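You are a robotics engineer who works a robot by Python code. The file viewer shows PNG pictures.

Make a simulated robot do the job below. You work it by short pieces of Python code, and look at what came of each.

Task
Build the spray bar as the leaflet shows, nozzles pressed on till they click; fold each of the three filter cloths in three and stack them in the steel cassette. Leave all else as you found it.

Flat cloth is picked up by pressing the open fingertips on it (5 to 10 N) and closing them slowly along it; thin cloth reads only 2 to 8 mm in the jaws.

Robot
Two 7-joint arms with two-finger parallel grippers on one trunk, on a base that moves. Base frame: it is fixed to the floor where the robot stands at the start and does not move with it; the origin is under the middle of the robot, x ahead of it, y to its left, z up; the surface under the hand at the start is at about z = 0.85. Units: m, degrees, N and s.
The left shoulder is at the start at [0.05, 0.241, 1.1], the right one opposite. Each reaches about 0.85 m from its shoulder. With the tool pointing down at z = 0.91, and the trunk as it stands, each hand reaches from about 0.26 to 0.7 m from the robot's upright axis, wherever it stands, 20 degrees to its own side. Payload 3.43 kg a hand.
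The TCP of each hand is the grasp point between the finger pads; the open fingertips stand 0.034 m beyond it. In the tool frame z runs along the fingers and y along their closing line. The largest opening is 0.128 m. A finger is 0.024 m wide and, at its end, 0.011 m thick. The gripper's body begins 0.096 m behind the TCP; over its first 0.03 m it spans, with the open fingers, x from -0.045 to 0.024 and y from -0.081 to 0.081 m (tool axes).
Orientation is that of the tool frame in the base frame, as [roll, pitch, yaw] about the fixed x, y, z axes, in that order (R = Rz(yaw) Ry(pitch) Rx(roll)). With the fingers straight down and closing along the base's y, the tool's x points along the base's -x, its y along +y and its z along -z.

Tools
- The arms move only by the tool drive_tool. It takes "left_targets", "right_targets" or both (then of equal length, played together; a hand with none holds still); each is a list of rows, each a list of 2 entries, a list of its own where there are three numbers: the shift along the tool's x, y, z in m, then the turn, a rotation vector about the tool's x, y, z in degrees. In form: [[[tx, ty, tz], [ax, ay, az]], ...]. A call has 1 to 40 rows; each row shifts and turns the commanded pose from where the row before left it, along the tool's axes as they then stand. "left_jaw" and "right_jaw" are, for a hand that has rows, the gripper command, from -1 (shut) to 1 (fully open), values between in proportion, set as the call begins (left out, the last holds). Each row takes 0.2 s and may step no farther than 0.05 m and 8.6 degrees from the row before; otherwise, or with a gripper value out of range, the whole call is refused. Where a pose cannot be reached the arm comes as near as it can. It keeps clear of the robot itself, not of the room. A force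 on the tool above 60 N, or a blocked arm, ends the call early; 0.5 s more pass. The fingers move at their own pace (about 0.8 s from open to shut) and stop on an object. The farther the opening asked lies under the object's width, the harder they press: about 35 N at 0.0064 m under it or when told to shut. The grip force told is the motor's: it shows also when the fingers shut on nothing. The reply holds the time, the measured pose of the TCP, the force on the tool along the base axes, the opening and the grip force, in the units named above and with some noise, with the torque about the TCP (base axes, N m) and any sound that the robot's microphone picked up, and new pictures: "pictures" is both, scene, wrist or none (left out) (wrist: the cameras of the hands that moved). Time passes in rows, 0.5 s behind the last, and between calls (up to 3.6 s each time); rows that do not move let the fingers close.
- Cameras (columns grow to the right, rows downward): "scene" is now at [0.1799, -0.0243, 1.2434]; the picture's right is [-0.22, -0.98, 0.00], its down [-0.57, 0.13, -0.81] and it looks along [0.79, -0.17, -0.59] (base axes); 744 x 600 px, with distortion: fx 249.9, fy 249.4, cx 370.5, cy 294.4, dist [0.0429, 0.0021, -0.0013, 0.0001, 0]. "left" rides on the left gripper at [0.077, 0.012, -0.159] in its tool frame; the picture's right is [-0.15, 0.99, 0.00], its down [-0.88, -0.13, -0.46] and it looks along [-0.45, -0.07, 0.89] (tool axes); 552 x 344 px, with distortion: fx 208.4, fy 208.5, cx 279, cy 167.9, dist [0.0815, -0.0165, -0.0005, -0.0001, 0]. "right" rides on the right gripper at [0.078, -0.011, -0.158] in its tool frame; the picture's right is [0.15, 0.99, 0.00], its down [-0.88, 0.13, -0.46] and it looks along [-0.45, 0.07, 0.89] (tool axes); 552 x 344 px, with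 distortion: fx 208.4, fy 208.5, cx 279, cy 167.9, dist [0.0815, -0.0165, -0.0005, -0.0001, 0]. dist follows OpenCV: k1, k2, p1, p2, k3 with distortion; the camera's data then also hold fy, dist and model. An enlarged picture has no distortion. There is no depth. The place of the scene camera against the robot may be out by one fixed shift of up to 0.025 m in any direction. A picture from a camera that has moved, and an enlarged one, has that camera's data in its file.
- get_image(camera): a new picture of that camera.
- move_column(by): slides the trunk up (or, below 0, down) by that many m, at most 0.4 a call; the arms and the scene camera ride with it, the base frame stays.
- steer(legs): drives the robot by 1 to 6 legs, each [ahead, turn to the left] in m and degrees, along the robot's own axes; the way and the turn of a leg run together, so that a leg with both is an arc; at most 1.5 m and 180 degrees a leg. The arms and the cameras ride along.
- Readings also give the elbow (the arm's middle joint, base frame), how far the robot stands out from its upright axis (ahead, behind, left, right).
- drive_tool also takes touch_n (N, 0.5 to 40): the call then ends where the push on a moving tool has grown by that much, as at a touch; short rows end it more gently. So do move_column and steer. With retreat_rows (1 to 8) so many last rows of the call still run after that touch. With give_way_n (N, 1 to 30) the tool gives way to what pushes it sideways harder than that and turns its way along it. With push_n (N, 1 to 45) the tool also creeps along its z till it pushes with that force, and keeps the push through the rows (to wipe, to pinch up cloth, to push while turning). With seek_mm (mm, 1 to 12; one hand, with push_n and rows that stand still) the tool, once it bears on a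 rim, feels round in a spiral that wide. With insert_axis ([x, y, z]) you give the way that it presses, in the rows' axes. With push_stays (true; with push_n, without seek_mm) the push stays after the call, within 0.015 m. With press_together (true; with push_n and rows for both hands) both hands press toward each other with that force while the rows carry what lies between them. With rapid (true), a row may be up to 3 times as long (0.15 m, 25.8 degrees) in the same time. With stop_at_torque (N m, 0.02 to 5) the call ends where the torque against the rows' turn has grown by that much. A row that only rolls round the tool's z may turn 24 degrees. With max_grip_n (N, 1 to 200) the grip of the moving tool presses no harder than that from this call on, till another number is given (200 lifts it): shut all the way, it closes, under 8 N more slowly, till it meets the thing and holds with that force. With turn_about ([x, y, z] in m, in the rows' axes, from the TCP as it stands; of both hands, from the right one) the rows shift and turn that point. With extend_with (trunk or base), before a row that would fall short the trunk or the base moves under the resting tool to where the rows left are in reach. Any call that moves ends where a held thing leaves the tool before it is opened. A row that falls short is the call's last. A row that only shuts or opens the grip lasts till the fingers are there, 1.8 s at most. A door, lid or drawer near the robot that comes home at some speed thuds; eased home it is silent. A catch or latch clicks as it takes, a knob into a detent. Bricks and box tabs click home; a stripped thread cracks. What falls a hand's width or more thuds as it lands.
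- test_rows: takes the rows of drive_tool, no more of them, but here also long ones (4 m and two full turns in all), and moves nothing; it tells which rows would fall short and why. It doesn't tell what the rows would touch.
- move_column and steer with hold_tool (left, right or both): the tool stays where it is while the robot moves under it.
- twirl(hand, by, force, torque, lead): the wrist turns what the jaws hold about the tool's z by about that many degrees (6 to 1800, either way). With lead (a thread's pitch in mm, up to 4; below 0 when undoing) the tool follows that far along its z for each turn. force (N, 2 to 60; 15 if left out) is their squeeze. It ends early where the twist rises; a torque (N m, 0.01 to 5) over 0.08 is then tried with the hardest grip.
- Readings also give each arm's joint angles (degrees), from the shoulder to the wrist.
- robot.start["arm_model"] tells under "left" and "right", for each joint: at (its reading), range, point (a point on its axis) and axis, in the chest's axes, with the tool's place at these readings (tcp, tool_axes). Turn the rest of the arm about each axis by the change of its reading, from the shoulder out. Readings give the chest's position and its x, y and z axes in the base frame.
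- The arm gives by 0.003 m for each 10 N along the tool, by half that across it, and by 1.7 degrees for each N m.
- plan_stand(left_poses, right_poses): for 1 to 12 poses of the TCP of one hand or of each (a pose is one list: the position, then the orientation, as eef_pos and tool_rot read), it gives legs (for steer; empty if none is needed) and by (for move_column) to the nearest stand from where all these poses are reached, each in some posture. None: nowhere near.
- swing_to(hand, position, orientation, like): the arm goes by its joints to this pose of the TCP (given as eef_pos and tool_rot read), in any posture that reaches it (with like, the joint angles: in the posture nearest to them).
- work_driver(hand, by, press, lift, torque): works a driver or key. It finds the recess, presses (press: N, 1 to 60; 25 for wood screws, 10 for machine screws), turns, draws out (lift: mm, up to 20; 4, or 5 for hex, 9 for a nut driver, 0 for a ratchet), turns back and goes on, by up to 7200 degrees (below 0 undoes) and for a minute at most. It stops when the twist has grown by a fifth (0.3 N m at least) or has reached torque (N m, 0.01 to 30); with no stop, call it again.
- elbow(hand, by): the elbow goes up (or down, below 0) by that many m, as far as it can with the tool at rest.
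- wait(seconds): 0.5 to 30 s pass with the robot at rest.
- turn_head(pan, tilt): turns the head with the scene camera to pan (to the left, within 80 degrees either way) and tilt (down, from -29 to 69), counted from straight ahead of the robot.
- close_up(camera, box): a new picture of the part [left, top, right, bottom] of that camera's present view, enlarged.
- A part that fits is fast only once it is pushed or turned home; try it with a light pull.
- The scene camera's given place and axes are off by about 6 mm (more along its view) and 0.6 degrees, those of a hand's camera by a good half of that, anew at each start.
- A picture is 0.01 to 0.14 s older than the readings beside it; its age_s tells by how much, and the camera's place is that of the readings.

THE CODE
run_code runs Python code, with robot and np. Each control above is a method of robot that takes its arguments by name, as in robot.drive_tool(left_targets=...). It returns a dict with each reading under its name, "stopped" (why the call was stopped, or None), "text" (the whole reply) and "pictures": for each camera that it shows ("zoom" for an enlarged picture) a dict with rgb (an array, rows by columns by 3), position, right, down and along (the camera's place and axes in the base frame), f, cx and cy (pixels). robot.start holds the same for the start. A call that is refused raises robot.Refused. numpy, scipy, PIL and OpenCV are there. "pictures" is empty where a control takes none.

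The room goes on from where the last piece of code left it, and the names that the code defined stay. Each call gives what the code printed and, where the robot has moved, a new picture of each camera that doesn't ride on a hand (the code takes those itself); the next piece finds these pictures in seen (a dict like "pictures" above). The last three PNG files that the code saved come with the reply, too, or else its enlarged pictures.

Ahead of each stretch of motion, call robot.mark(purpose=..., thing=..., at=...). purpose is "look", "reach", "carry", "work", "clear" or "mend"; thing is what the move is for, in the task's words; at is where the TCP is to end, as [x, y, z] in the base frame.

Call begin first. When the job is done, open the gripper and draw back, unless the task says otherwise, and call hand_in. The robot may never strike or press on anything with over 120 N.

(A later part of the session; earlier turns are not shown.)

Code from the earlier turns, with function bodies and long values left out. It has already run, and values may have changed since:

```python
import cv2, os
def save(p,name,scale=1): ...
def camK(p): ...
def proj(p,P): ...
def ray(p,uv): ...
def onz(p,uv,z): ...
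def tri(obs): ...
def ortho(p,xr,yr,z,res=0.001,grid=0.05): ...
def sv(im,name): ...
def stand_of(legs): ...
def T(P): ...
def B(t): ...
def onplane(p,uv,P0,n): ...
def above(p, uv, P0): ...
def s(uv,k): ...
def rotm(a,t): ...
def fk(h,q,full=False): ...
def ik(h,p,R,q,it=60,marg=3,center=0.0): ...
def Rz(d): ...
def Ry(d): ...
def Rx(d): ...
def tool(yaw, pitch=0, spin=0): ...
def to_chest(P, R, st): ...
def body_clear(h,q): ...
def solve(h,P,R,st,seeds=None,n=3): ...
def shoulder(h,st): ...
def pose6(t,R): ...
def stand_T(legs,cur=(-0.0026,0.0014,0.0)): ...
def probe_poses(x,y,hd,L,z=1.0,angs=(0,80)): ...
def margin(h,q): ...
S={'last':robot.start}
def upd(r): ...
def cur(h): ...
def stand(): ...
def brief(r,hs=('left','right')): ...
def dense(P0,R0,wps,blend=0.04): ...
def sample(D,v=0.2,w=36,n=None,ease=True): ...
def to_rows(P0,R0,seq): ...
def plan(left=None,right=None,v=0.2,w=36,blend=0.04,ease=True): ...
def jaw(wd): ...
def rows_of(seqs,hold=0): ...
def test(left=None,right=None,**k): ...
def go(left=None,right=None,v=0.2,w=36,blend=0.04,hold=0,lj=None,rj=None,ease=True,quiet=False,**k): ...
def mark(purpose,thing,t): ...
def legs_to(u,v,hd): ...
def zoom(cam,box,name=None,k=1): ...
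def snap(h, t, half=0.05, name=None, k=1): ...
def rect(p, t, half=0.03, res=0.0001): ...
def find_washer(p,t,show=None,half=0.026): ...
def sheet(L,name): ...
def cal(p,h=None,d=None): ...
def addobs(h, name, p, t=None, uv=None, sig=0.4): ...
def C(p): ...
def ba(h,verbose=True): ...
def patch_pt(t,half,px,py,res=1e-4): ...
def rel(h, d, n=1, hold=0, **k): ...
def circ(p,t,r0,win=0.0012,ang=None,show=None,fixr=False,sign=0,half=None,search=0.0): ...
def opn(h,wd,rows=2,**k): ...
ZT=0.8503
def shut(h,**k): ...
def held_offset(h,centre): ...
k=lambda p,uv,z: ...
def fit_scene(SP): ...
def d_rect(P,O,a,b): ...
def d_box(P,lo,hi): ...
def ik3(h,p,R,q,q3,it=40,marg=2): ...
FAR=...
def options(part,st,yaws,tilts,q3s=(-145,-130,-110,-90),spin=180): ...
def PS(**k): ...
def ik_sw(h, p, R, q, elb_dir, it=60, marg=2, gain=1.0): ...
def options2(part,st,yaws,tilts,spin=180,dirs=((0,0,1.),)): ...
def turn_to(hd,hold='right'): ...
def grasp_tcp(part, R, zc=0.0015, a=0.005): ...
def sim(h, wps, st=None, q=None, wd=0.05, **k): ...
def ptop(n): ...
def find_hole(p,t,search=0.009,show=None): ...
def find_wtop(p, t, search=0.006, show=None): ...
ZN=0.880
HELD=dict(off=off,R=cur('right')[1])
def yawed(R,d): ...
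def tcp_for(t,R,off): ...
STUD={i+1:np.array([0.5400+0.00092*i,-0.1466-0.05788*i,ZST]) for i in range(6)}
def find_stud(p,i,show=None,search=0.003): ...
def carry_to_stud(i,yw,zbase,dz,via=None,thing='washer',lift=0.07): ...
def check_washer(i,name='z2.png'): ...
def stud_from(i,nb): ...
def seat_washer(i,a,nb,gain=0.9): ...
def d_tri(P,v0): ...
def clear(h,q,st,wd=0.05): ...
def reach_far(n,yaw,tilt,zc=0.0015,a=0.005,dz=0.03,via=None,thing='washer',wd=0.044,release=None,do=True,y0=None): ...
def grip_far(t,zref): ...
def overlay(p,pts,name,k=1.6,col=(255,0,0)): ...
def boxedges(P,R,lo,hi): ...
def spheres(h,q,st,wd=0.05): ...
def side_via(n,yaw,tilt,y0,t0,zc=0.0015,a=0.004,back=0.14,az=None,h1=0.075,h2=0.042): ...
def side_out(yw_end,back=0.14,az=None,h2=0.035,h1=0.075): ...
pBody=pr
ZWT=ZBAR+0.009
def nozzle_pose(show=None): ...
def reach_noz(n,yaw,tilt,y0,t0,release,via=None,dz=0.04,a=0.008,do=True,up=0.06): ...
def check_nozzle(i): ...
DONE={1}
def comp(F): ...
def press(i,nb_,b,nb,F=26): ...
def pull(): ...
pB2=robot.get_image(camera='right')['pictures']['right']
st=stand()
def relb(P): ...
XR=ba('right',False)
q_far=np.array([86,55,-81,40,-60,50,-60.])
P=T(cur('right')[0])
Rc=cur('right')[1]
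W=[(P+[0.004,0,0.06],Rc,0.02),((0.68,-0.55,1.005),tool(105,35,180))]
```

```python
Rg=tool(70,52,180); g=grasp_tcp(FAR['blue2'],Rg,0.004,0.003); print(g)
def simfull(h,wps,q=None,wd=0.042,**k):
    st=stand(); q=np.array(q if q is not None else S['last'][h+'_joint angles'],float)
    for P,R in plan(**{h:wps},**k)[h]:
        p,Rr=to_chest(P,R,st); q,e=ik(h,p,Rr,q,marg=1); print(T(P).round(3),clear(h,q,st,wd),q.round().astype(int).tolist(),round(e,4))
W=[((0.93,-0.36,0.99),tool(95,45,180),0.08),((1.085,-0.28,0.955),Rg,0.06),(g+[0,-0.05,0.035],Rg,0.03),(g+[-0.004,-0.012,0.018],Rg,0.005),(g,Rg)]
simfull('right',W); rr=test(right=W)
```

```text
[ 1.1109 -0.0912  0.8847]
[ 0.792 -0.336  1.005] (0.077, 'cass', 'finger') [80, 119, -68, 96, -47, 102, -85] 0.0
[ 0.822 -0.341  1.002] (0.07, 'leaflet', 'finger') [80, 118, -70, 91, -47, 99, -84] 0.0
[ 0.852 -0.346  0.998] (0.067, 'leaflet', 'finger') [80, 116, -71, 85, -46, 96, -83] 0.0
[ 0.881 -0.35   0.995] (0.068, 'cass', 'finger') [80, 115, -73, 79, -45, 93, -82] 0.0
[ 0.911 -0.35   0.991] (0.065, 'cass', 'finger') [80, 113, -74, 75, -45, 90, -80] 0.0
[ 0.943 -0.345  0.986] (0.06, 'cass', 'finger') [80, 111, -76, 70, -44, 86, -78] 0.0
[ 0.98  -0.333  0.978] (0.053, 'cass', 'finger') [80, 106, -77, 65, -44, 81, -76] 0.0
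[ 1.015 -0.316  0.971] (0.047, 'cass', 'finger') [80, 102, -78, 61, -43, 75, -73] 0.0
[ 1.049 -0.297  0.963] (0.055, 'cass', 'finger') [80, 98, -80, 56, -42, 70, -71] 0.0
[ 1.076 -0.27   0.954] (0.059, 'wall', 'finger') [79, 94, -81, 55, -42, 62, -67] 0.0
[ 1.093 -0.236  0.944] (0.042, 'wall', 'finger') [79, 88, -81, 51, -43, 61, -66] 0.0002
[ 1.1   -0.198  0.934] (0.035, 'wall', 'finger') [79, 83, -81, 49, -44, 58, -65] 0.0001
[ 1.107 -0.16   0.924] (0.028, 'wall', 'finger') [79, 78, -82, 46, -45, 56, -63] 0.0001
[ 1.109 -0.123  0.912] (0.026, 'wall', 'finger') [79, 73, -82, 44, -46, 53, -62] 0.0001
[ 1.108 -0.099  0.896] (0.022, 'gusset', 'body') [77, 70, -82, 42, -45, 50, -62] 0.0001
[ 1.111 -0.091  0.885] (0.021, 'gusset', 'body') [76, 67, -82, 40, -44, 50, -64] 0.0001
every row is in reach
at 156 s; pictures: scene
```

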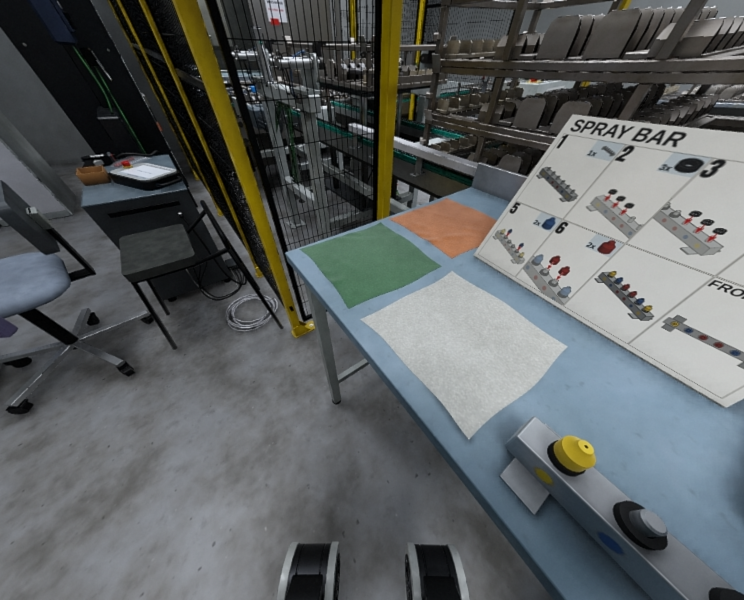

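```python
mark('reach','blue nozzle',g)
W=[((0.93,-0.36,0.99),tool(95,45,180),0.08),((1.085,-0.28,0.955),Rg,0.06),(g+[-0.006,-0.035,0.03],Rg)]
r=go(right=W,v=0.17)
HELD.update(R=Rg,yaw=70,zc=0.004,a=0.003,n='blue2',thing='blue nozzle')
q=np.array(S['last']['right_joint angles']); print(clear('right',q,stand(),0.042),'elbow',T(S['last']['right_elbow']))
L=[]; p=snap('right',(*FAR['blue2'],0.87),0.04,'z1.png',1.5); an=find_hole(C(p),(*FAR['blue2'],ZN),0.005,L); print(an,FAR['blue2'])
pr=robot.get_image(camera='right')['pictures']['right']; save(pr,'z2.png',2)
g=grasp_tcp(an[0],Rg,0.004,0.003)
simfull('right',[(g+[-0.003,-0.008,0.014],Rg,0.005),(g,Rg)],v=0.06)
```

```text
t=160.1
  R T=[ 1.1045 -0.1256  0.9153] zT=[ 0.268  0.741 -0.616] F=[2.4 0.2 0.2] w=0.0417 g=0.0 q=[79, 74, -82, 46, -46, 52, -61]
  right joints allow a turn about the tool's z of: [240.0, -110.0]
(0.03, 'wall', 'finger') elbow [ 0.7634 -0.414   1.083 ]
(array([ 1.1183, -0.0718,  0.88  ]), np.float64(0.00142), 1.0) (np.float64(1.1182157698862545), np.float64(-0.07123609812801936))
[ 1.105 -0.121  0.913] (0.03, 'wall', 'finger') [79, 74, -83, 46, -46, 52, -61] 0.0001
[ 1.106 -0.113  0.907] (0.029, 'wall', 'finger') [78, 72, -83, 45, -46, 51, -61] 0.0
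[ 1.107 -0.104  0.902] (0.024, 'gusset', 'body') [78, 71, -83, 44, -46, 51, -62] 0.0
[ 1.109 -0.097  0.894] (0.022, 'gusset', 'body') [77, 69, -83, 42, -45, 50, -62] 0.0
[ 1.11  -0.094  0.888] (0.021, 'gusset', 'body') [76, 68, -82, 40, -44, 50, -63] 0.0
[ 1.111 -0.092  0.885] (0.021, 'gusset', 'body') [76, 68, -82, 40, -44, 50, -64] 0.0001
at 160 s; pictures: scene, z1.png, z2.png
```

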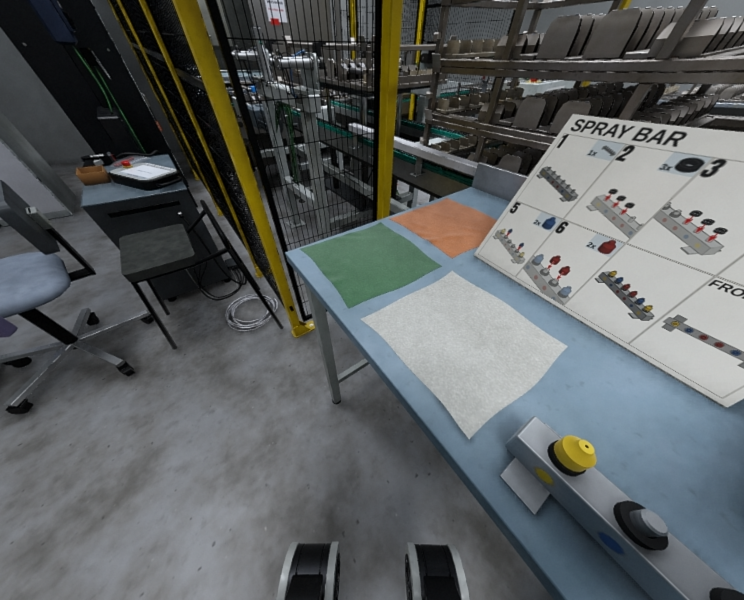

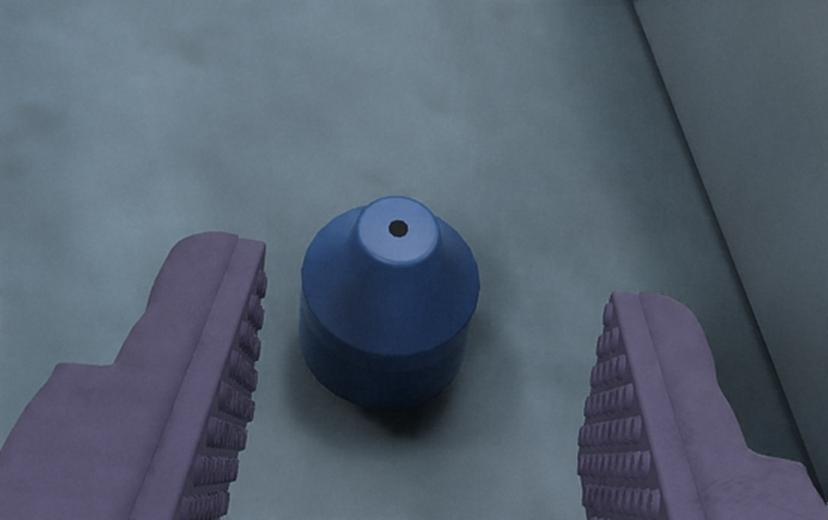

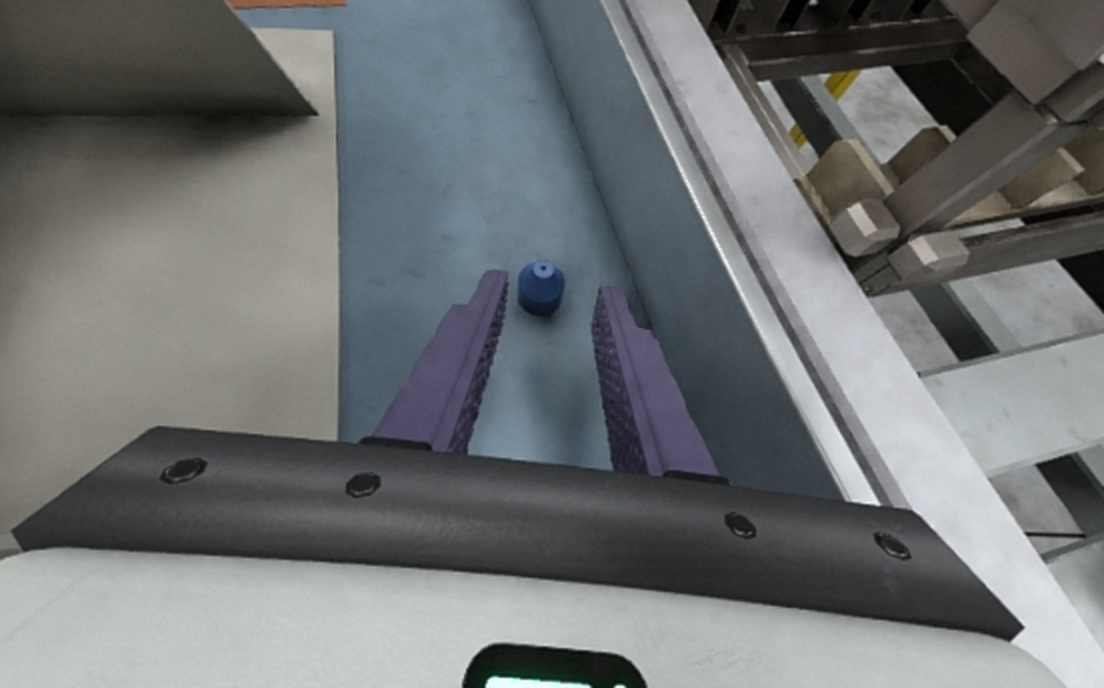

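```python
r=go(right=[(g+[-0.003,-0.008,0.014],Rg,0.005),(g,Rg)],v=0.05)
r=shut('right')
off=held_offset('right',(an[0][0],an[0][1],ZT)); off[1]=0; HELD['off']=off
L=[]; nb_,a,b,p=nozzle_pose(L); save(p,'z1.png',1.5)
P=T(cur('right')[0]); R0=Rg
via=[(P+[-0.003,-0.012,0.025],R0,0.012),((1.085,-0.28,0.965),R0,0.06),((0.90,-0.37,1.0),yawed(R0,22),0.1),((0.66,-0.29,1.005),yawed(R0,62),0.08)]
R=yawed(R0,95); tg=tcp_for((*STUD[2][:2],ZWT),R,off)
simfull('right',via+[(tg+[0.01,0,0.047],R,0.02),(tg+[0,0,0.027],R),(tg,R)],wd=0.027)
rr=test(right=via+[(tg+[0.01,0,0.047],R,0.02),(tg+[0,0,0.027],R),(tg-[0,0,0.01],R)])
```

```text
t=161.9
  R T=[ 1.1111 -0.0914  0.8838] zT=[ 0.268  0.741 -0.616] F=[1.  1.  0.2] w=0.0417 g=0.0 q=[76, 67, -82, 39, -44, 50, -64]
  right joints allow a turn about the tool's z of: [240.0, -110.0]
t=162.9
  R T=[ 1.1111 -0.0914  0.8838] zT=[ 0.268  0.741 -0.616] F=[ 0.9  1.1 -0.1] w=0.0258 g=35.3 q=[76, 67, -82, 39, -44, 50, -64]
  right joints allow a turn about the tool's z of: [240.0, -110.0]
expected [ 1.1181 -0.0718  0.8503] hole (array([ 1.1181, -0.0718,  0.88  ]), np.float64(0.00142), 1.0) shoulder (array([ 1.118 , -0.0721,  0.8673]), np.float64(0.01337), 0.68)
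[ 1.109 -0.1    0.901] (0.024, 'gusset', 'body') [78, 70, -82, 42, -46, 51, -62] 0.0
[ 1.104 -0.134  0.918] (0.038, 'wall', 'finger') [79, 76, -82, 47, -46, 53, -61] 0.0001
[ 1.099 -0.171  0.93 ] (0.043, 'wall', 'finger') [79, 81, -82, 50, -46, 55, -62] 0.0001
[ 1.094 -0.208  0.942] (0.047, 'wall', 'finger') [80, 85, -81, 51, -45, 58, -64] 0.0001
[ 1.088 -0.244  0.954] (0.055, 'wall', 'finger') [80, 90, -80, 52, -44, 62, -65] 0.0001
[ 1.07  -0.277  0.965] (0.074, 'wall', 'finger') [81, 95, -80, 56, -44, 64, -66] 0.0001
[ 1.041 -0.301  0.973] (0.063, 'cass', 'finger') [81, 100, -80, 59, -42, 69, -70] 0.0001
[ 1.006 -0.318  0.98 ] (0.057, 'cass', 'finger') [82, 106, -80, 65, -40, 72, -72] 0.0
[ 0.971 -0.335  0.986] (0.063, 'cass', 'finger') [82, 111, -81, 70, -39, 76, -75] 0.0
[ 0.935 -0.346  0.992] (0.068, 'cass', 'finger') [83, 116, -81, 76, -38, 79, -77] 0.0
[ 0.896 -0.351  0.997] (0.073, 'cass', 'finger') [84, 121, -81, 82, -37, 82, -78] 0.0
[ 0.857 -0.35   1.   ] (0.074, 'leaflet', 'finger') [84, 124, -80, 87, -36, 86, -81] 0.0
[ 0.819 -0.343  1.002] (0.077, 'leaflet', 'finger') [85, 126, -80, 93, -35, 89, -82] 0.0
[ 0.782 -0.331  1.002] (0.079, 'cass', 'finger') [85, 128, -80, 99, -34, 90, -83] 0.0
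[ 0.745 -0.318  1.003] (0.08, 'cass', 'finger') [86, 130, -80, 106, -34, 91, -83] 0.0
[ 0.708 -0.305  1.004] (0.08, 'cass', 'finger') [86, 130, -80, 112, -33, 92, -84] 0.0
[ 0.673 -0.289  1.003] (0.08, 'cass', 'finger') [87, 130, -79, 118, -32, 92, -84] 0.0
[ 0.647 -0.274  1.   ] (0.083, 'cass', 'finger') [87, 127, -79, 122, -32, 92, -84] 0.0
[ 0.625 -0.258  0.997] (0.093, 'cass', 'finger') [86, 123, -79, 125, -32, 92, -84] 0.0
[ 0.606 -0.241  0.993] (0.105, 'cass', 'finger') [86, 117, -79, 127, -32, 91, -84] 0.0
[ 0.587 -0.224  0.989] (0.115, 'cass', 'finger') [86, 111, -79, 129, -33, 89, -84] 0.0
[ 0.569 -0.211  0.98 ] (0.107, 'cass', 'body') [85, 105, -80, 131, -34, 88, -84] 0.0
[ 0.561 -0.21   0.953] (0.08, 'cass', 'body') [82, 105, -84, 133, -37, 83, -88] 0.0
[ 0.561 -0.21   0.939] (0.067, 'cass', 'body') [81, 105, -86, 132, -39, 82, -90] 0.0
every row is in reach
at 163 s; pictures: scene, z1.png
```

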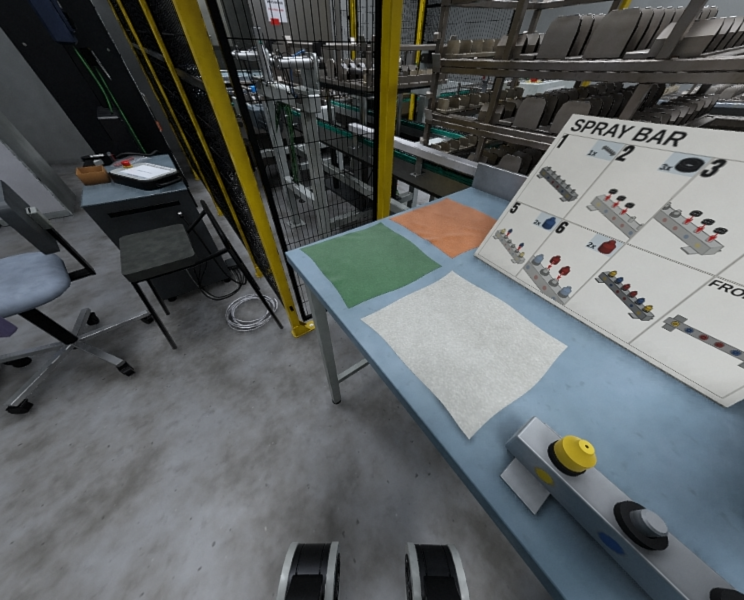

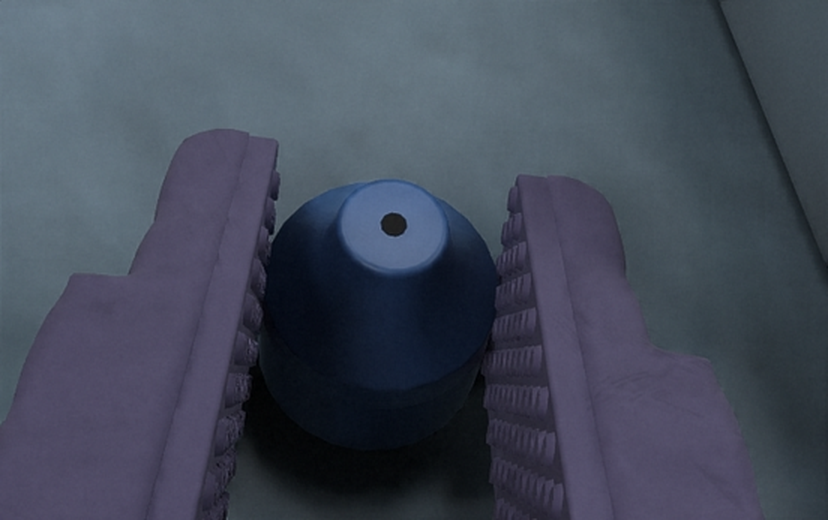

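```python
r=carry_to_stud(2,165,ZWT,0.027,via=via,thing='blue nozzle')
nb_,a,b,nb=check_nozzle(2)
```

```text
every row is in reach
rows 23 least room (0.025, 'gusset', 'body', [1.109, -0.1, 0.901], 0.0) end q [84, 105, -82, 132, -36, 85, -86] err 0.0
t=167.9
  R T=[ 0.5605 -0.2087  0.9647] zT=[-0.76   0.205 -0.617] F=[ 0.3 -0.   1. ] w=0.0258 g=34.6 q=[82, 105, -81, 133, -36, 84, -86]
  right joints allow a turn about the tool's z of: [310.0, -90.0]
expected [ 0.5404 -0.2033  0.9312] hole (array([ 0.5412, -0.2034,  0.9609]), np.float64(0.00143), 1.0) shoulder (array([ 0.5414, -0.2034,  0.9482]), np.float64(0.01334), 0.55)
  stud 1 (array([ 0.5399, -0.1443,  0.9203]), np.float64(0.00143), 1.0) [-0.0005  0.0021  0.    ]
  stud 3 (array([ 0.5425, -0.2638,  0.9203]), np.float64(0.00632), 0.4) [ 0.0009 -0.0014  0.    ]
at 168 s; pictures: scene, z1.png, z2.png
```

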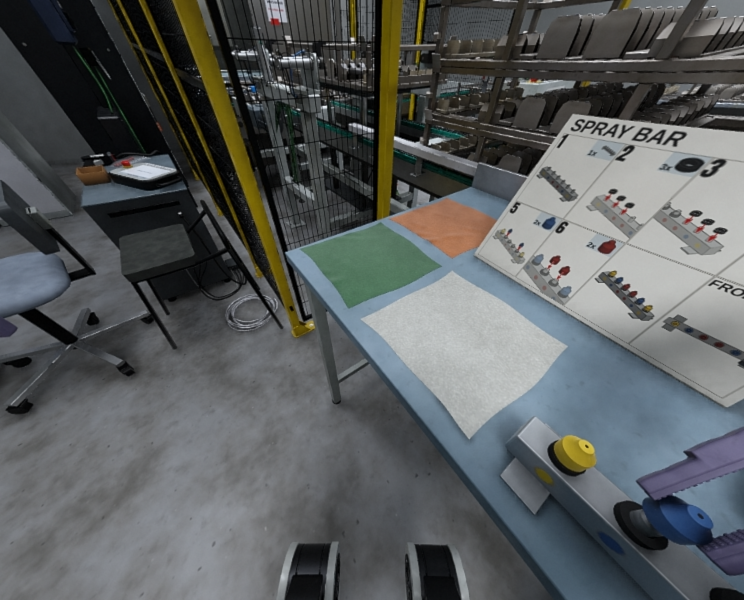

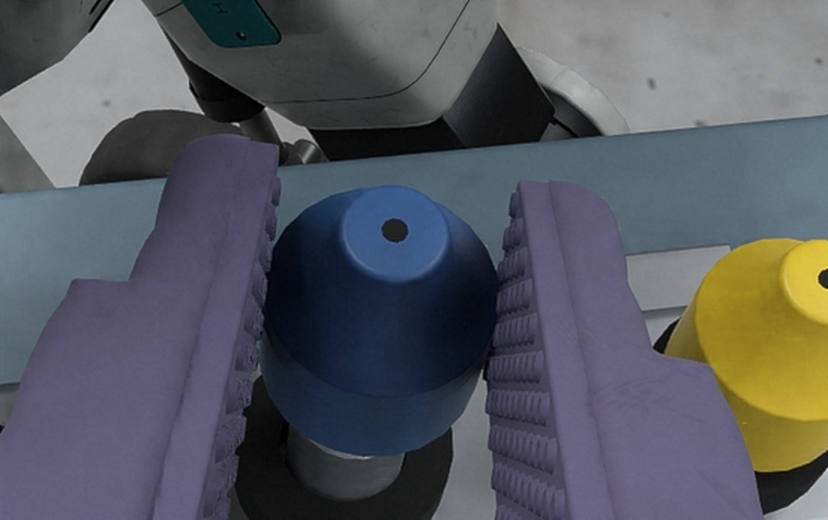

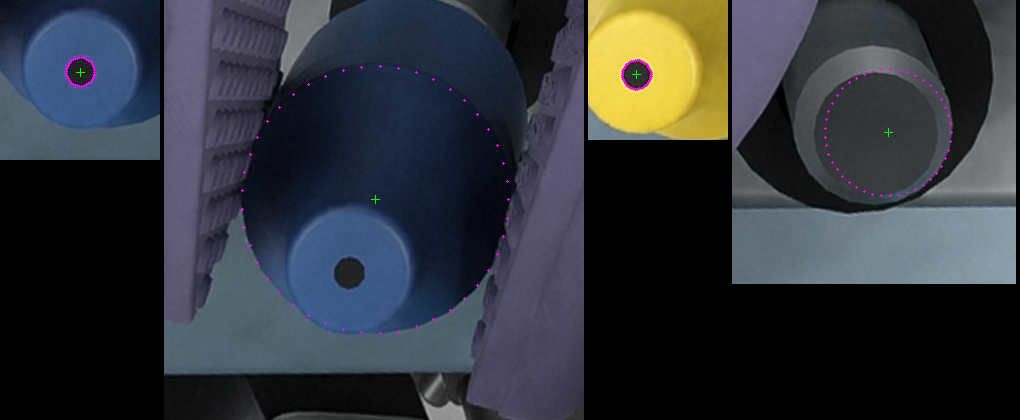

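```python
L=[]
pj=nb[1][2]; c=circ(C(pj),STUD[3],0.0062,win=0.0006,search=0.002,show=L,sign=1); print('s3',c,(c[0]-STUD[3]).round(4)); nb[1]=(3,c,pj)
p2=snap('right',(*STUD[2][:2],0.91),0.03)
im,_,_=rect(C(p2),(*STUD[2][:2],ZWT),0.02); 
cv2.circle(im,(200,200),80,(255,0,255),1); L.append(im)
print('stud2 side',circ(C(p2),(*STUD[2][:2],ZWT),0.008,win=0.0008,search=0.002,ang=[(200,340)],fixr=True,show=L,sign=-1))
print('nozzle bottom',circ(C(p2),nb_,0.0135,win=0.0008,search=0.002,ang=[(200,340)],fixr=True,show=L))
sheet(L,'z1.png'); print(STUD[2],stud_from(2,nb))
```

```text
s3 (array([ 0.5424, -0.2626,  0.9203]), np.float64(0.00616), 0.91) [ 0.0008 -0.0002  0.    ]
stud2 side (array([ 0.5425, -0.2044,  0.9054]), 0.008, 0.77)
nozzle bottom (array([ 0.5416, -0.2035,  0.9312]), 0.0135, 0.87)
[ 0.541  -0.2044  0.9203] [ 0.5411 -0.2034  0.9203]
at 168 s; pictures: z1.png
```

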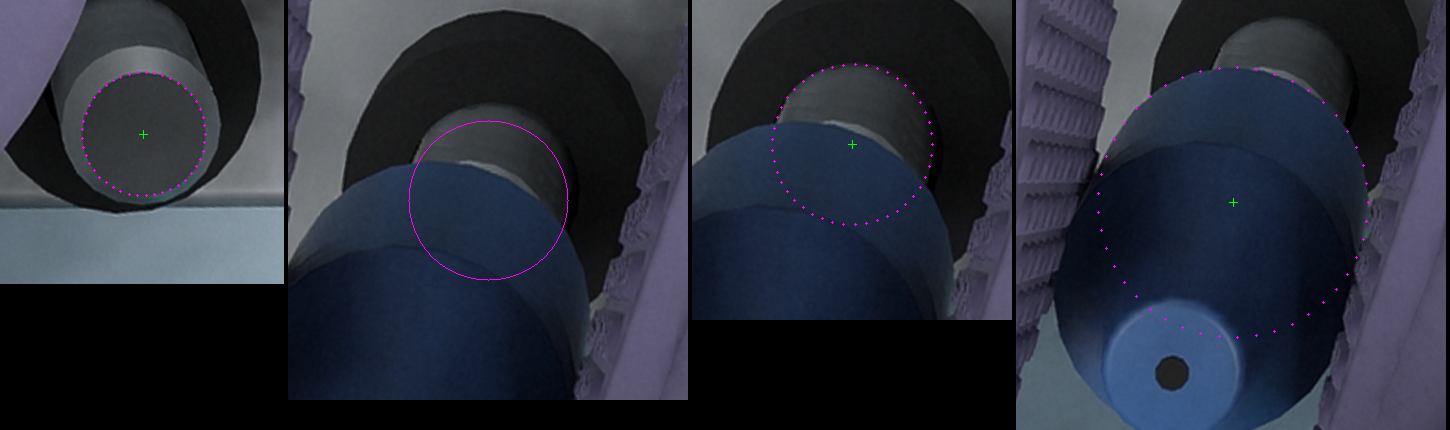

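```python
r=press(2,nb_,(np.array([0.5416,-0.2035,0.93]),),[nb[1]],F=27)
if 'snap' in r['text'] and not r['stopped']: r=pull()
zoom('scene',[540,400,744,590],'z2.png');
```

```text
shift [ 0.0002 -0.0011] seat [ 0.5607 -0.2098  0.9389] over [-0.0019  0.0005 -0.0091]
t=170.6
  R T=[ 0.5607 -0.2098  0.9395] zT=[-0.771  0.213 -0.6  ] F=[ 5.  -1.6 30.3] w=0.0261 g=34.3 q=[79, 105, -85, 132, -38, 81, -91]
  right joints allow a turn about the tool's z of: [320.0, -80.0]
  heard: snap
over seat [ 0.0001 -0.0001  0.0006]
t=171.7
  R T=[ 0.5603 -0.2096  0.9403] zT=[-0.759  0.207 -0.617] F=[-1.2  2.6 -2.6] w=0.0258 g=35.2 q=[79, 105, -84, 133, -39, 81, -89]
  right joints allow a turn about the tool's z of: [320.0, -90.0]
over seat [-0.0004  0.0002  0.0014]
expected [ 0.5402 -0.2041  0.9068] hole (array([ 0.5399, -0.2038,  0.9365]), np.float64(0.00144), 1.0) shoulder (array([ 0.5406, -0.2039,  0.9238]), np.float64(0.01341), 0.55)
at 172 s; pictures: scene, z1.png, z2.png
```

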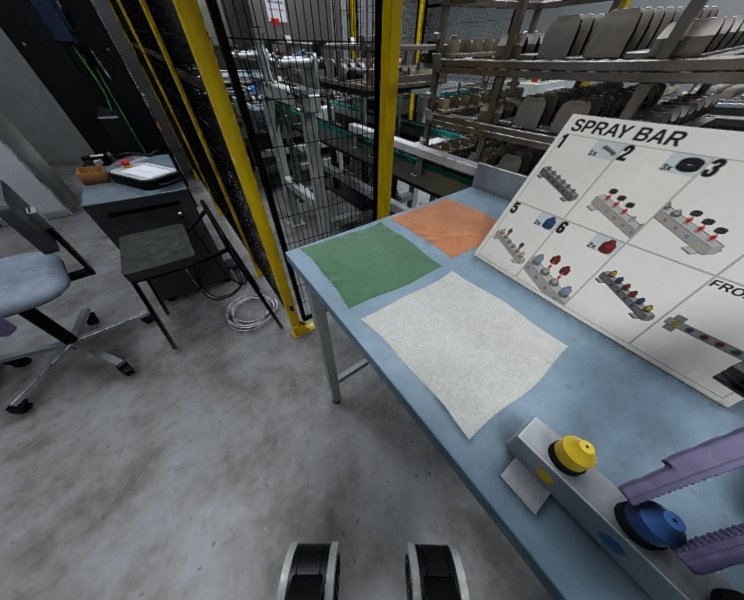

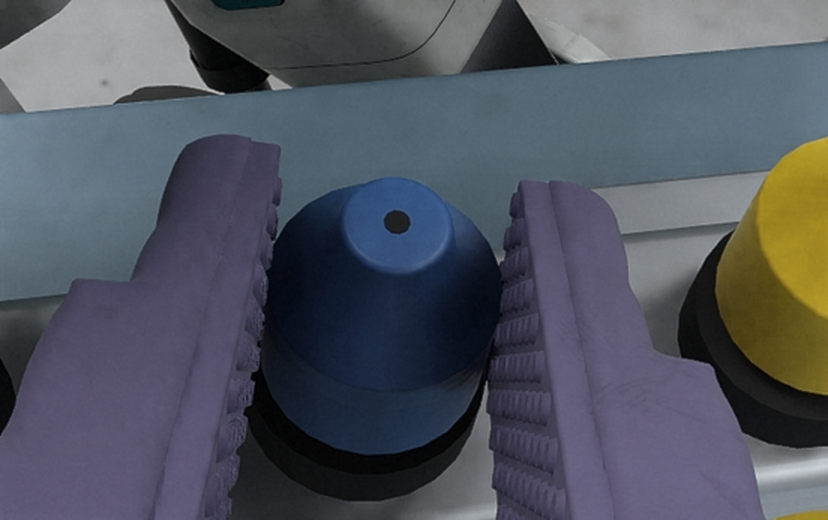

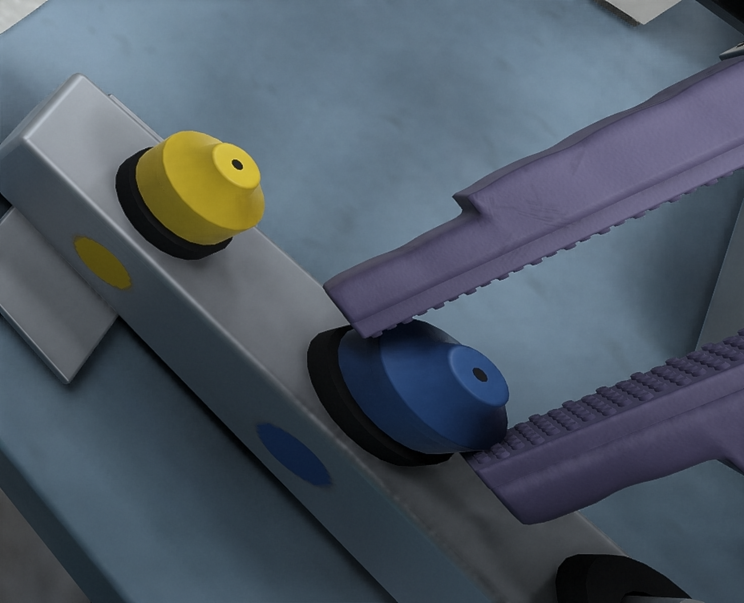

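```python
DONE.add(2)
P=T(cur('right')[0]); Rc=cur('right')[1]
mark('clear','blue nozzle on stud 2',(0.66,-0.22,1.0)); opn('right',0.042,1)
W=[(P+[0.012,0,0.055],Rc,0.02),((0.66,-0.22,1.005),tool(140,42,180))]
sim('right',W); r=go(right=W)
mark('reach','red nozzle (turn the base back)',(0.635,-0.37,1.005))
r=turn_to(33,hold=None)
Rg=tool(28,28,180); g=grasp_tcp(FAR['red2'],Rg,0.004,0.008)
W=[((0.85,-0.38,1.0),tool(65,33,180),0.1),(g+[-0.025,-0.015,0.075],Rg,0.03),(g+[0,0,0.04],Rg)]
sim('right',W+[(g,Rg)],wd=0.042); rr=test(right=W)
if 'every row' in rr['text']:
    mark('reach','red nozzle',g); r=go(right=W); HELD.update(R=Rg,yaw=28,zc=0.004,a=0.008,n='red2',thing='red nozzle')
    L=[]; p=snap('right',(*FAR['red2'],0.87),0.04,'z1.png',1.5); an=find_hole(C(p),(*FAR['red2'],ZN),0.005,L); print(an,FAR['red2'])
    print(clear('right',np.array(S['last']['right_joint angles']),stand(),0.042),'elbow',T(S['last']['right_elbow']))
```

```text
rows 7 least room (0.086, 'cass', 'body', [0.564, -0.21, 0.958], 0.0) end q [85, 114, -70, 123, -39, 88, -71] err 0.0002
t=175.1
  R T=[ 0.6605 -0.221   1.0049] zT=[-0.512  0.431 -0.743] F=[ 0.5  0.3 -0.3] w=0.0420 g=0.0 q=[83, 114, -68, 123, -39, 89, -71]
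  right joints allow a turn about the tool's z of: [290.0, -110.0]
t=176.7
  R T=[ 0.6336 -0.3727  1.0063] zT=[-0.322  0.586 -0.743] F=[0.8 0.1 0.1] w=0.0420 g=0.0 q=[83, 114, -68, 123, -39, 89, -71]
  stand [ 0.2414 -0.2248 33.      1.0965] took 1.6 [0.35, 0.28, 0.61, 0.59]
rows 17 least room (0.019, 'leaflet', 'body', [1.028, -0.31, 0.96], 0.0001) end q [74, 56, -61, 62, -109, 72, 8] err 0.0002
every row is in reach
t=180.3
  R T=[ 1.0537 -0.2974  0.9294] zT=[ 0.41   0.222 -0.885] F=[ 1.3  0.1 -0.2] w=0.0420 g=0.1 q=[79, 56, -61, 61, -109, 76, 7]
  right joints allow a turn about the tool's z of: [170.0, -180.0]
(array([ 1.064 , -0.2901,  0.88  ]), np.float64(0.00138), 1.0) (np.float64(1.0641243421533653), np.float64(-0.2903274654715157))
(0.032, 'leaflet', 'body') elbow [ 0.7071 -0.5023  1.07  ]
at 180 s; pictures: scene, z1.png
```

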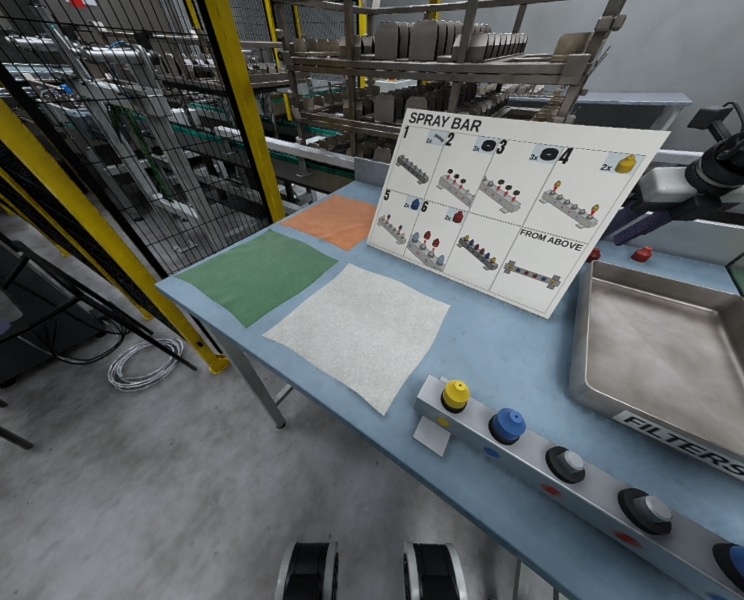

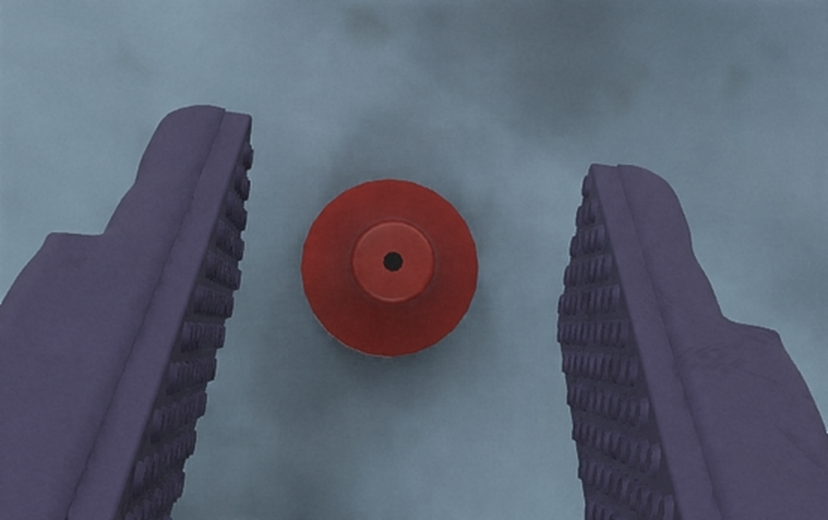

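```python
def find_stud(p,i,show=None,search=0.003):
    o=[circ(p,STUD[i],0.0062,win=0.0006,search=search,sign=sg) for sg in (-1,1)]
    sg=(-1,1)[int(np.argmax([x[2]-abs(x[1]-0.0062)*1000 for x in o]))]
    return circ(p,STUD[i],0.0062,win=0.0006,search=search,sign=sg,show=show)
r=grip_far(an[0],ZN)
P=T(cur('right')[0]); R0=HELD['R']
via=[(P+[0,-0.005,0.045],R0,0.02),((1.0,-0.36,0.975),yawed(R0,15),0.05),((0.80,-0.385,1.005),yawed(R0,70),0.1)]
r=carry_to_stud(3,172,ZWT,0.027,via=via,thing='red nozzle')
nb_,a,b,nb=check_nozzle(3)
```

```text
t=181.4
  R T=[ 1.0527 -0.2955  0.8902] zT=[ 0.419  0.211 -0.883] F=[1.6 0.3 0.4] w=0.0420 g=0.0 q=[74, 56, -62, 63, -110, 72, 9]
  right joints allow a turn about the tool's z of: [170.0, -180.0]
t=182.4
  R T=[ 1.0528 -0.2956  0.8901] zT=[ 0.419  0.213 -0.883] F=[1.8 0.3 0.6] w=0.0258 g=34.8 q=[74, 56, -62, 63, -110, 72, 9]
  right joints allow a turn about the tool's z of: [170.0, -180.0]
every row is in reach
rows 24 least room (0.03, 'leaflet', 'body', [1.044, -0.311, 0.942], 0.0001) end q [75, 66, -54, 131, -52, 101, -67] err 0.0
t=187.7
  R T=[ 0.5533 -0.2665  0.9718] zT=[-0.463  0.07  -0.884] F=[ 1.4 -0.3  0.9] w=0.0258 g=35.1 q=[76, 68, -55, 132, -52, 101, -68]
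  right joints allow a turn about the tool's z of: [250.0, -110.0]
expected [ 0.541  -0.2646  0.932 ] hole (array([ 0.5416, -0.2646,  0.9617]), np.float64(0.00139), 1.0) shoulder (array([ 0.5433, -0.2648,  0.949 ]), np.float64(0.01308), 0.47)
  stud 2 (array([ 0.5404, -0.2032,  0.9203]), np.float64(0.00142), 1.0) [-0.0006  0.0012  0.    ]
  stud 4 (array([ 0.5421, -0.3207,  0.9203]), np.float64(0.00619), 1.0) [-0.0001 -0.0004  0.    ]
at 188 s; pictures: scene, z1.png, z2.png
```

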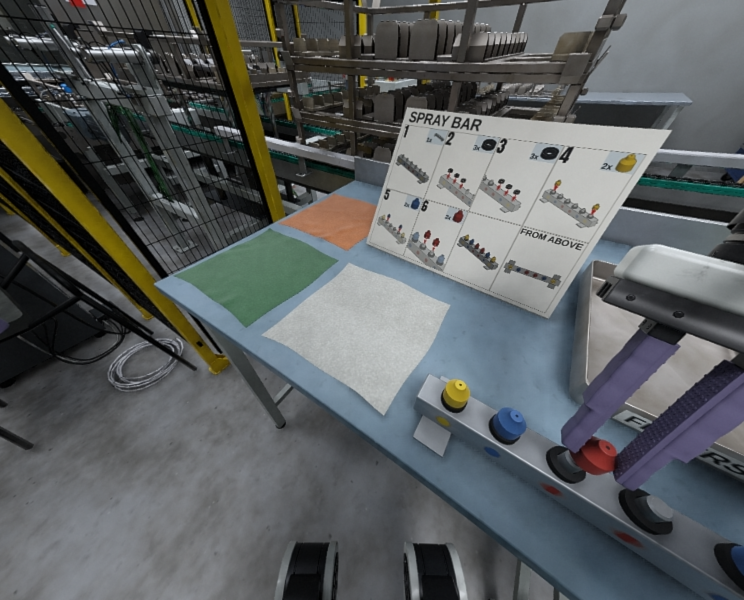

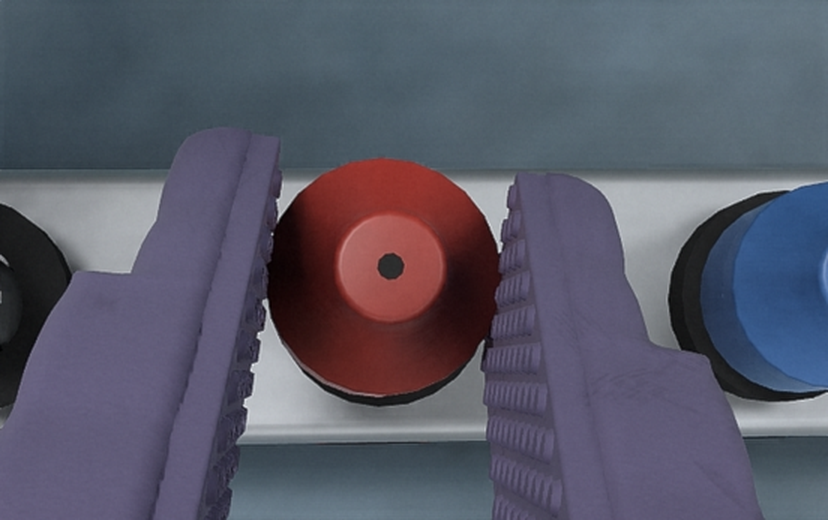

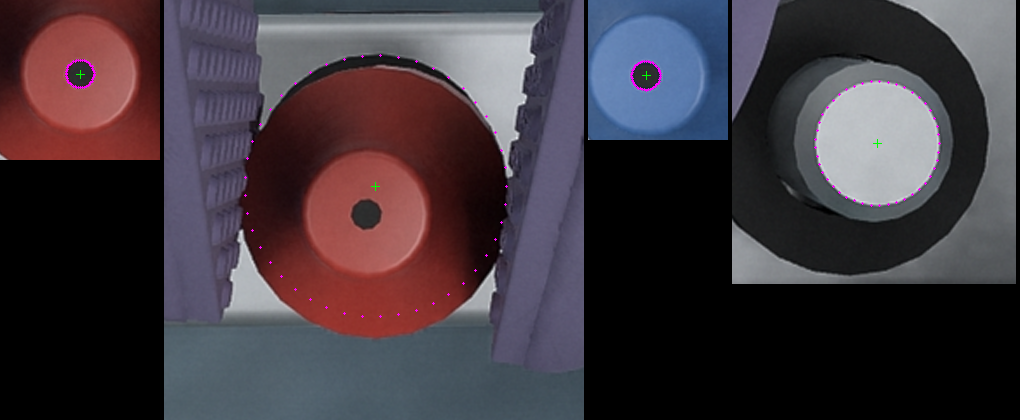

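```python
def pull(F=8):
    mark('work','light pull on the '+HELD['thing'],HELD['seat']+[0,0,0.002])
    r=rel('right',-HELD['ov']-comp(F),n=3,hold=2); print('over seat',T(cur('right')[0])-HELD['seat'])
    L=[]; nb2,a,b,p=nozzle_pose(L); save(p,'z1.png',1.5); return r
r=press(3,nb_,a,nb,F=24)
if 'snap' in r['text'] and not r['stopped']: r=pull()
```

```text
shift [-0.0003  0.0027] seat [ 0.553  -0.2639  0.9452] over [-0.0015  0.0002 -0.0095]
t=190.4
  R T=[ 0.5534 -0.2641  0.9448] zT=[-0.469  0.071 -0.88 ] F=[ 3.  -3.9 27.6] w=0.0261 g=34.8 q=[72, 69, -56, 132, -56, 98, -70]
  right joints allow a turn about the tool's z of: [250.0, -110.0]
  heard: snap
over seat [ 0.0004 -0.0003 -0.0004]
t=191.4
  R T=[ 0.5531 -0.264   0.9457] zT=[-0.462  0.066 -0.885] F=[-2.1 -0.8 -7.6] w=0.0258 g=34.3 q=[72, 68, -56, 133, -56, 98, -70]
  right joints allow a turn about the tool's z of: [250.0, -110.0]
over seat [ 0.0002 -0.0001  0.0005]
expected [ 0.5408 -0.2622  0.9059] hole (array([ 0.5411, -0.262 ,  0.9356]), np.float64(0.00142), 1.0) shoulder (array([ 0.5412, -0.262 ,  0.9229]), np.float64(0.0135), 0.47)
at 191 s; pictures: scene, z1.png
```

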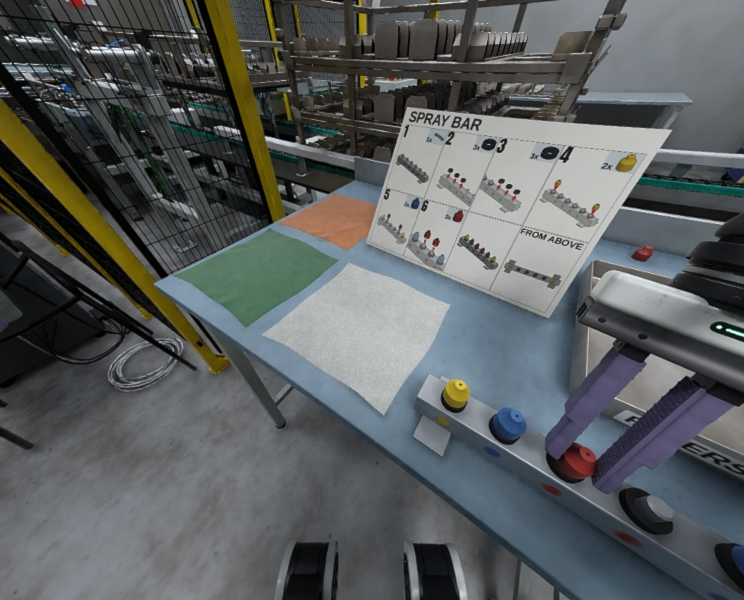

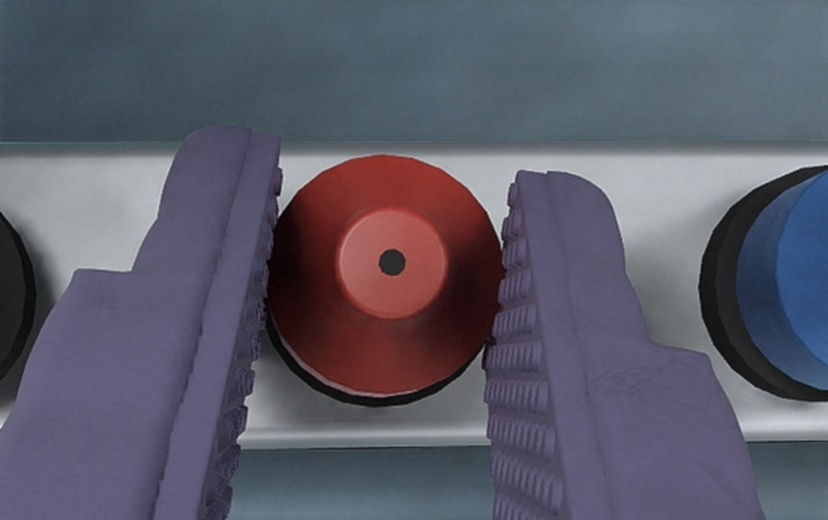

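```python
DONE.add(3)
an=reach_noz('red1',14,33,172,28,'red nozzle on stud 3',via=[((0.80,-0.39,1.005),tool(93,30,180),0.1),((1.07,-0.395,0.965),tool(14,33,180),0.03)])
print('elbow',T(S['last']['right_elbow']))
```

```text
every row is in reach
rows 27 least room (0.038, 'wall', 'finger', [1.111, -0.383, 0.929], 0.0001) end q [79, 56, -58, 48, -115, 70, 8] err 0.0001
t=198.5
  R T=[ 1.1122 -0.3822  0.9308] zT=[ 0.524  0.132 -0.842] F=[ 1.  -0.1  1. ] w=0.0417 g=0.0 q=[79, 55, -58, 47, -115, 70, 7]
  right joints allow a turn about the tool's z of: [170.0, -180.0]
(array([ 1.1255, -0.3793,  0.88  ]), np.float64(0.00138), 1.0) (np.float64(1.1257287197787023), np.float64(-0.37928735327026114))
elbow [ 0.7072 -0.5013  1.071 ]
at 198 s; pictures: scene, z1.png
```

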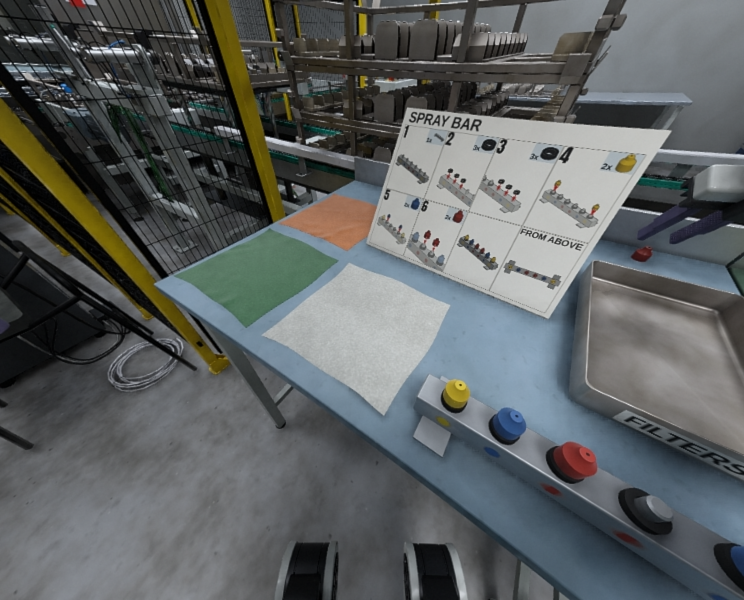

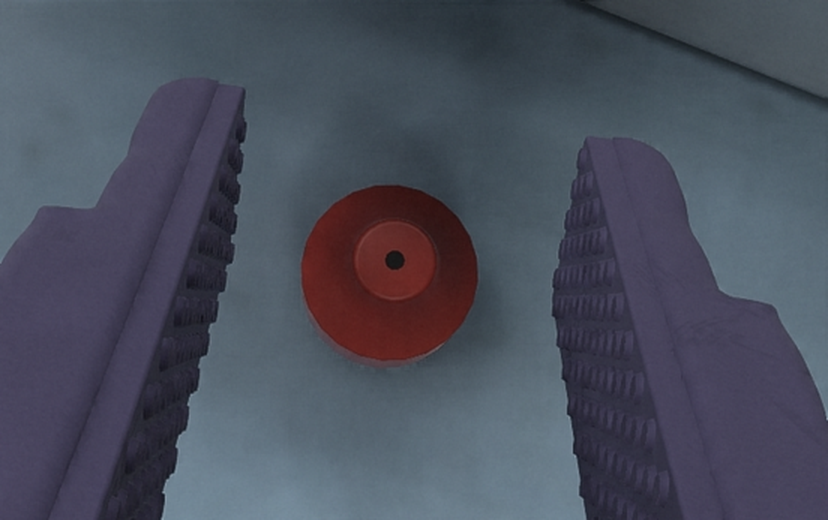

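```python
r=grip_far(an[0],ZN)
P=T(cur('right')[0]); R0=HELD['R']
via=[(P+[-0.01,-0.003,0.07],R0,0.04),((0.80,-0.39,1.005),yawed(R0,80),0.1)]
r=carry_to_stud(4,172,ZWT,0.027,via=via,thing='red nozzle')
nb_,a,b,nb=check_nozzle(4)
```

```text
t=199.6
  R T=[ 1.1112 -0.3822  0.8894] zT=[ 0.532  0.128 -0.837] F=[ 1.4 -0.1 -0.2] w=0.0417 g=0.1 q=[74, 56, -58, 50, -114, 65, 10]
  right joints allow a turn about the tool's z of: [170.0, -180.0]
t=201.0
  R T=[ 1.1112 -0.3823  0.8895] zT=[ 0.531  0.128 -0.838] F=[ 1.2 -0.2 -0.3] w=0.0255 g=34.8 q=[74, 56, -58, 50, -114, 65, 10]
  right joints allow a turn about the tool's z of: [170.0, -180.0]
every row is in reach
rows 26 least room (0.042, 'wall', 'finger', [1.108, -0.383, 0.909], 0.0) end q [69, 82, -51, 132, -46, 102, -81] err 0.0
t=206.6
  R T=[ 0.5556 -0.3252  0.9713] zT=[-0.543  0.072 -0.837] F=[ 0.9 -0.1  0.8] w=0.0255 g=35.4 q=[68, 83, -50, 132, -45, 103, -81]
  right joints allow a turn about the tool's z of: [250.0, -90.0]
expected [ 0.5411 -0.3232  0.9321] hole (array([ 0.5417, -0.3234,  0.9618]), np.float64(0.0014), 1.0) shoulder (array([ 0.5441, -0.3243,  0.9491]), np.float64(0.01278), 0.51)
  stud 3 (array([ 0.5407, -0.2609,  0.9203]), np.float64(0.00144), 1.0) [-0.0009  0.0014  0.    ]
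  stud 5 (array([ 0.5416, -0.3794,  0.9203]), np.float64(0.00142), 1.0) [-0.0012 -0.0011  0.    ]
at 207 s; pictures: scene, z1.png, z2.png
```

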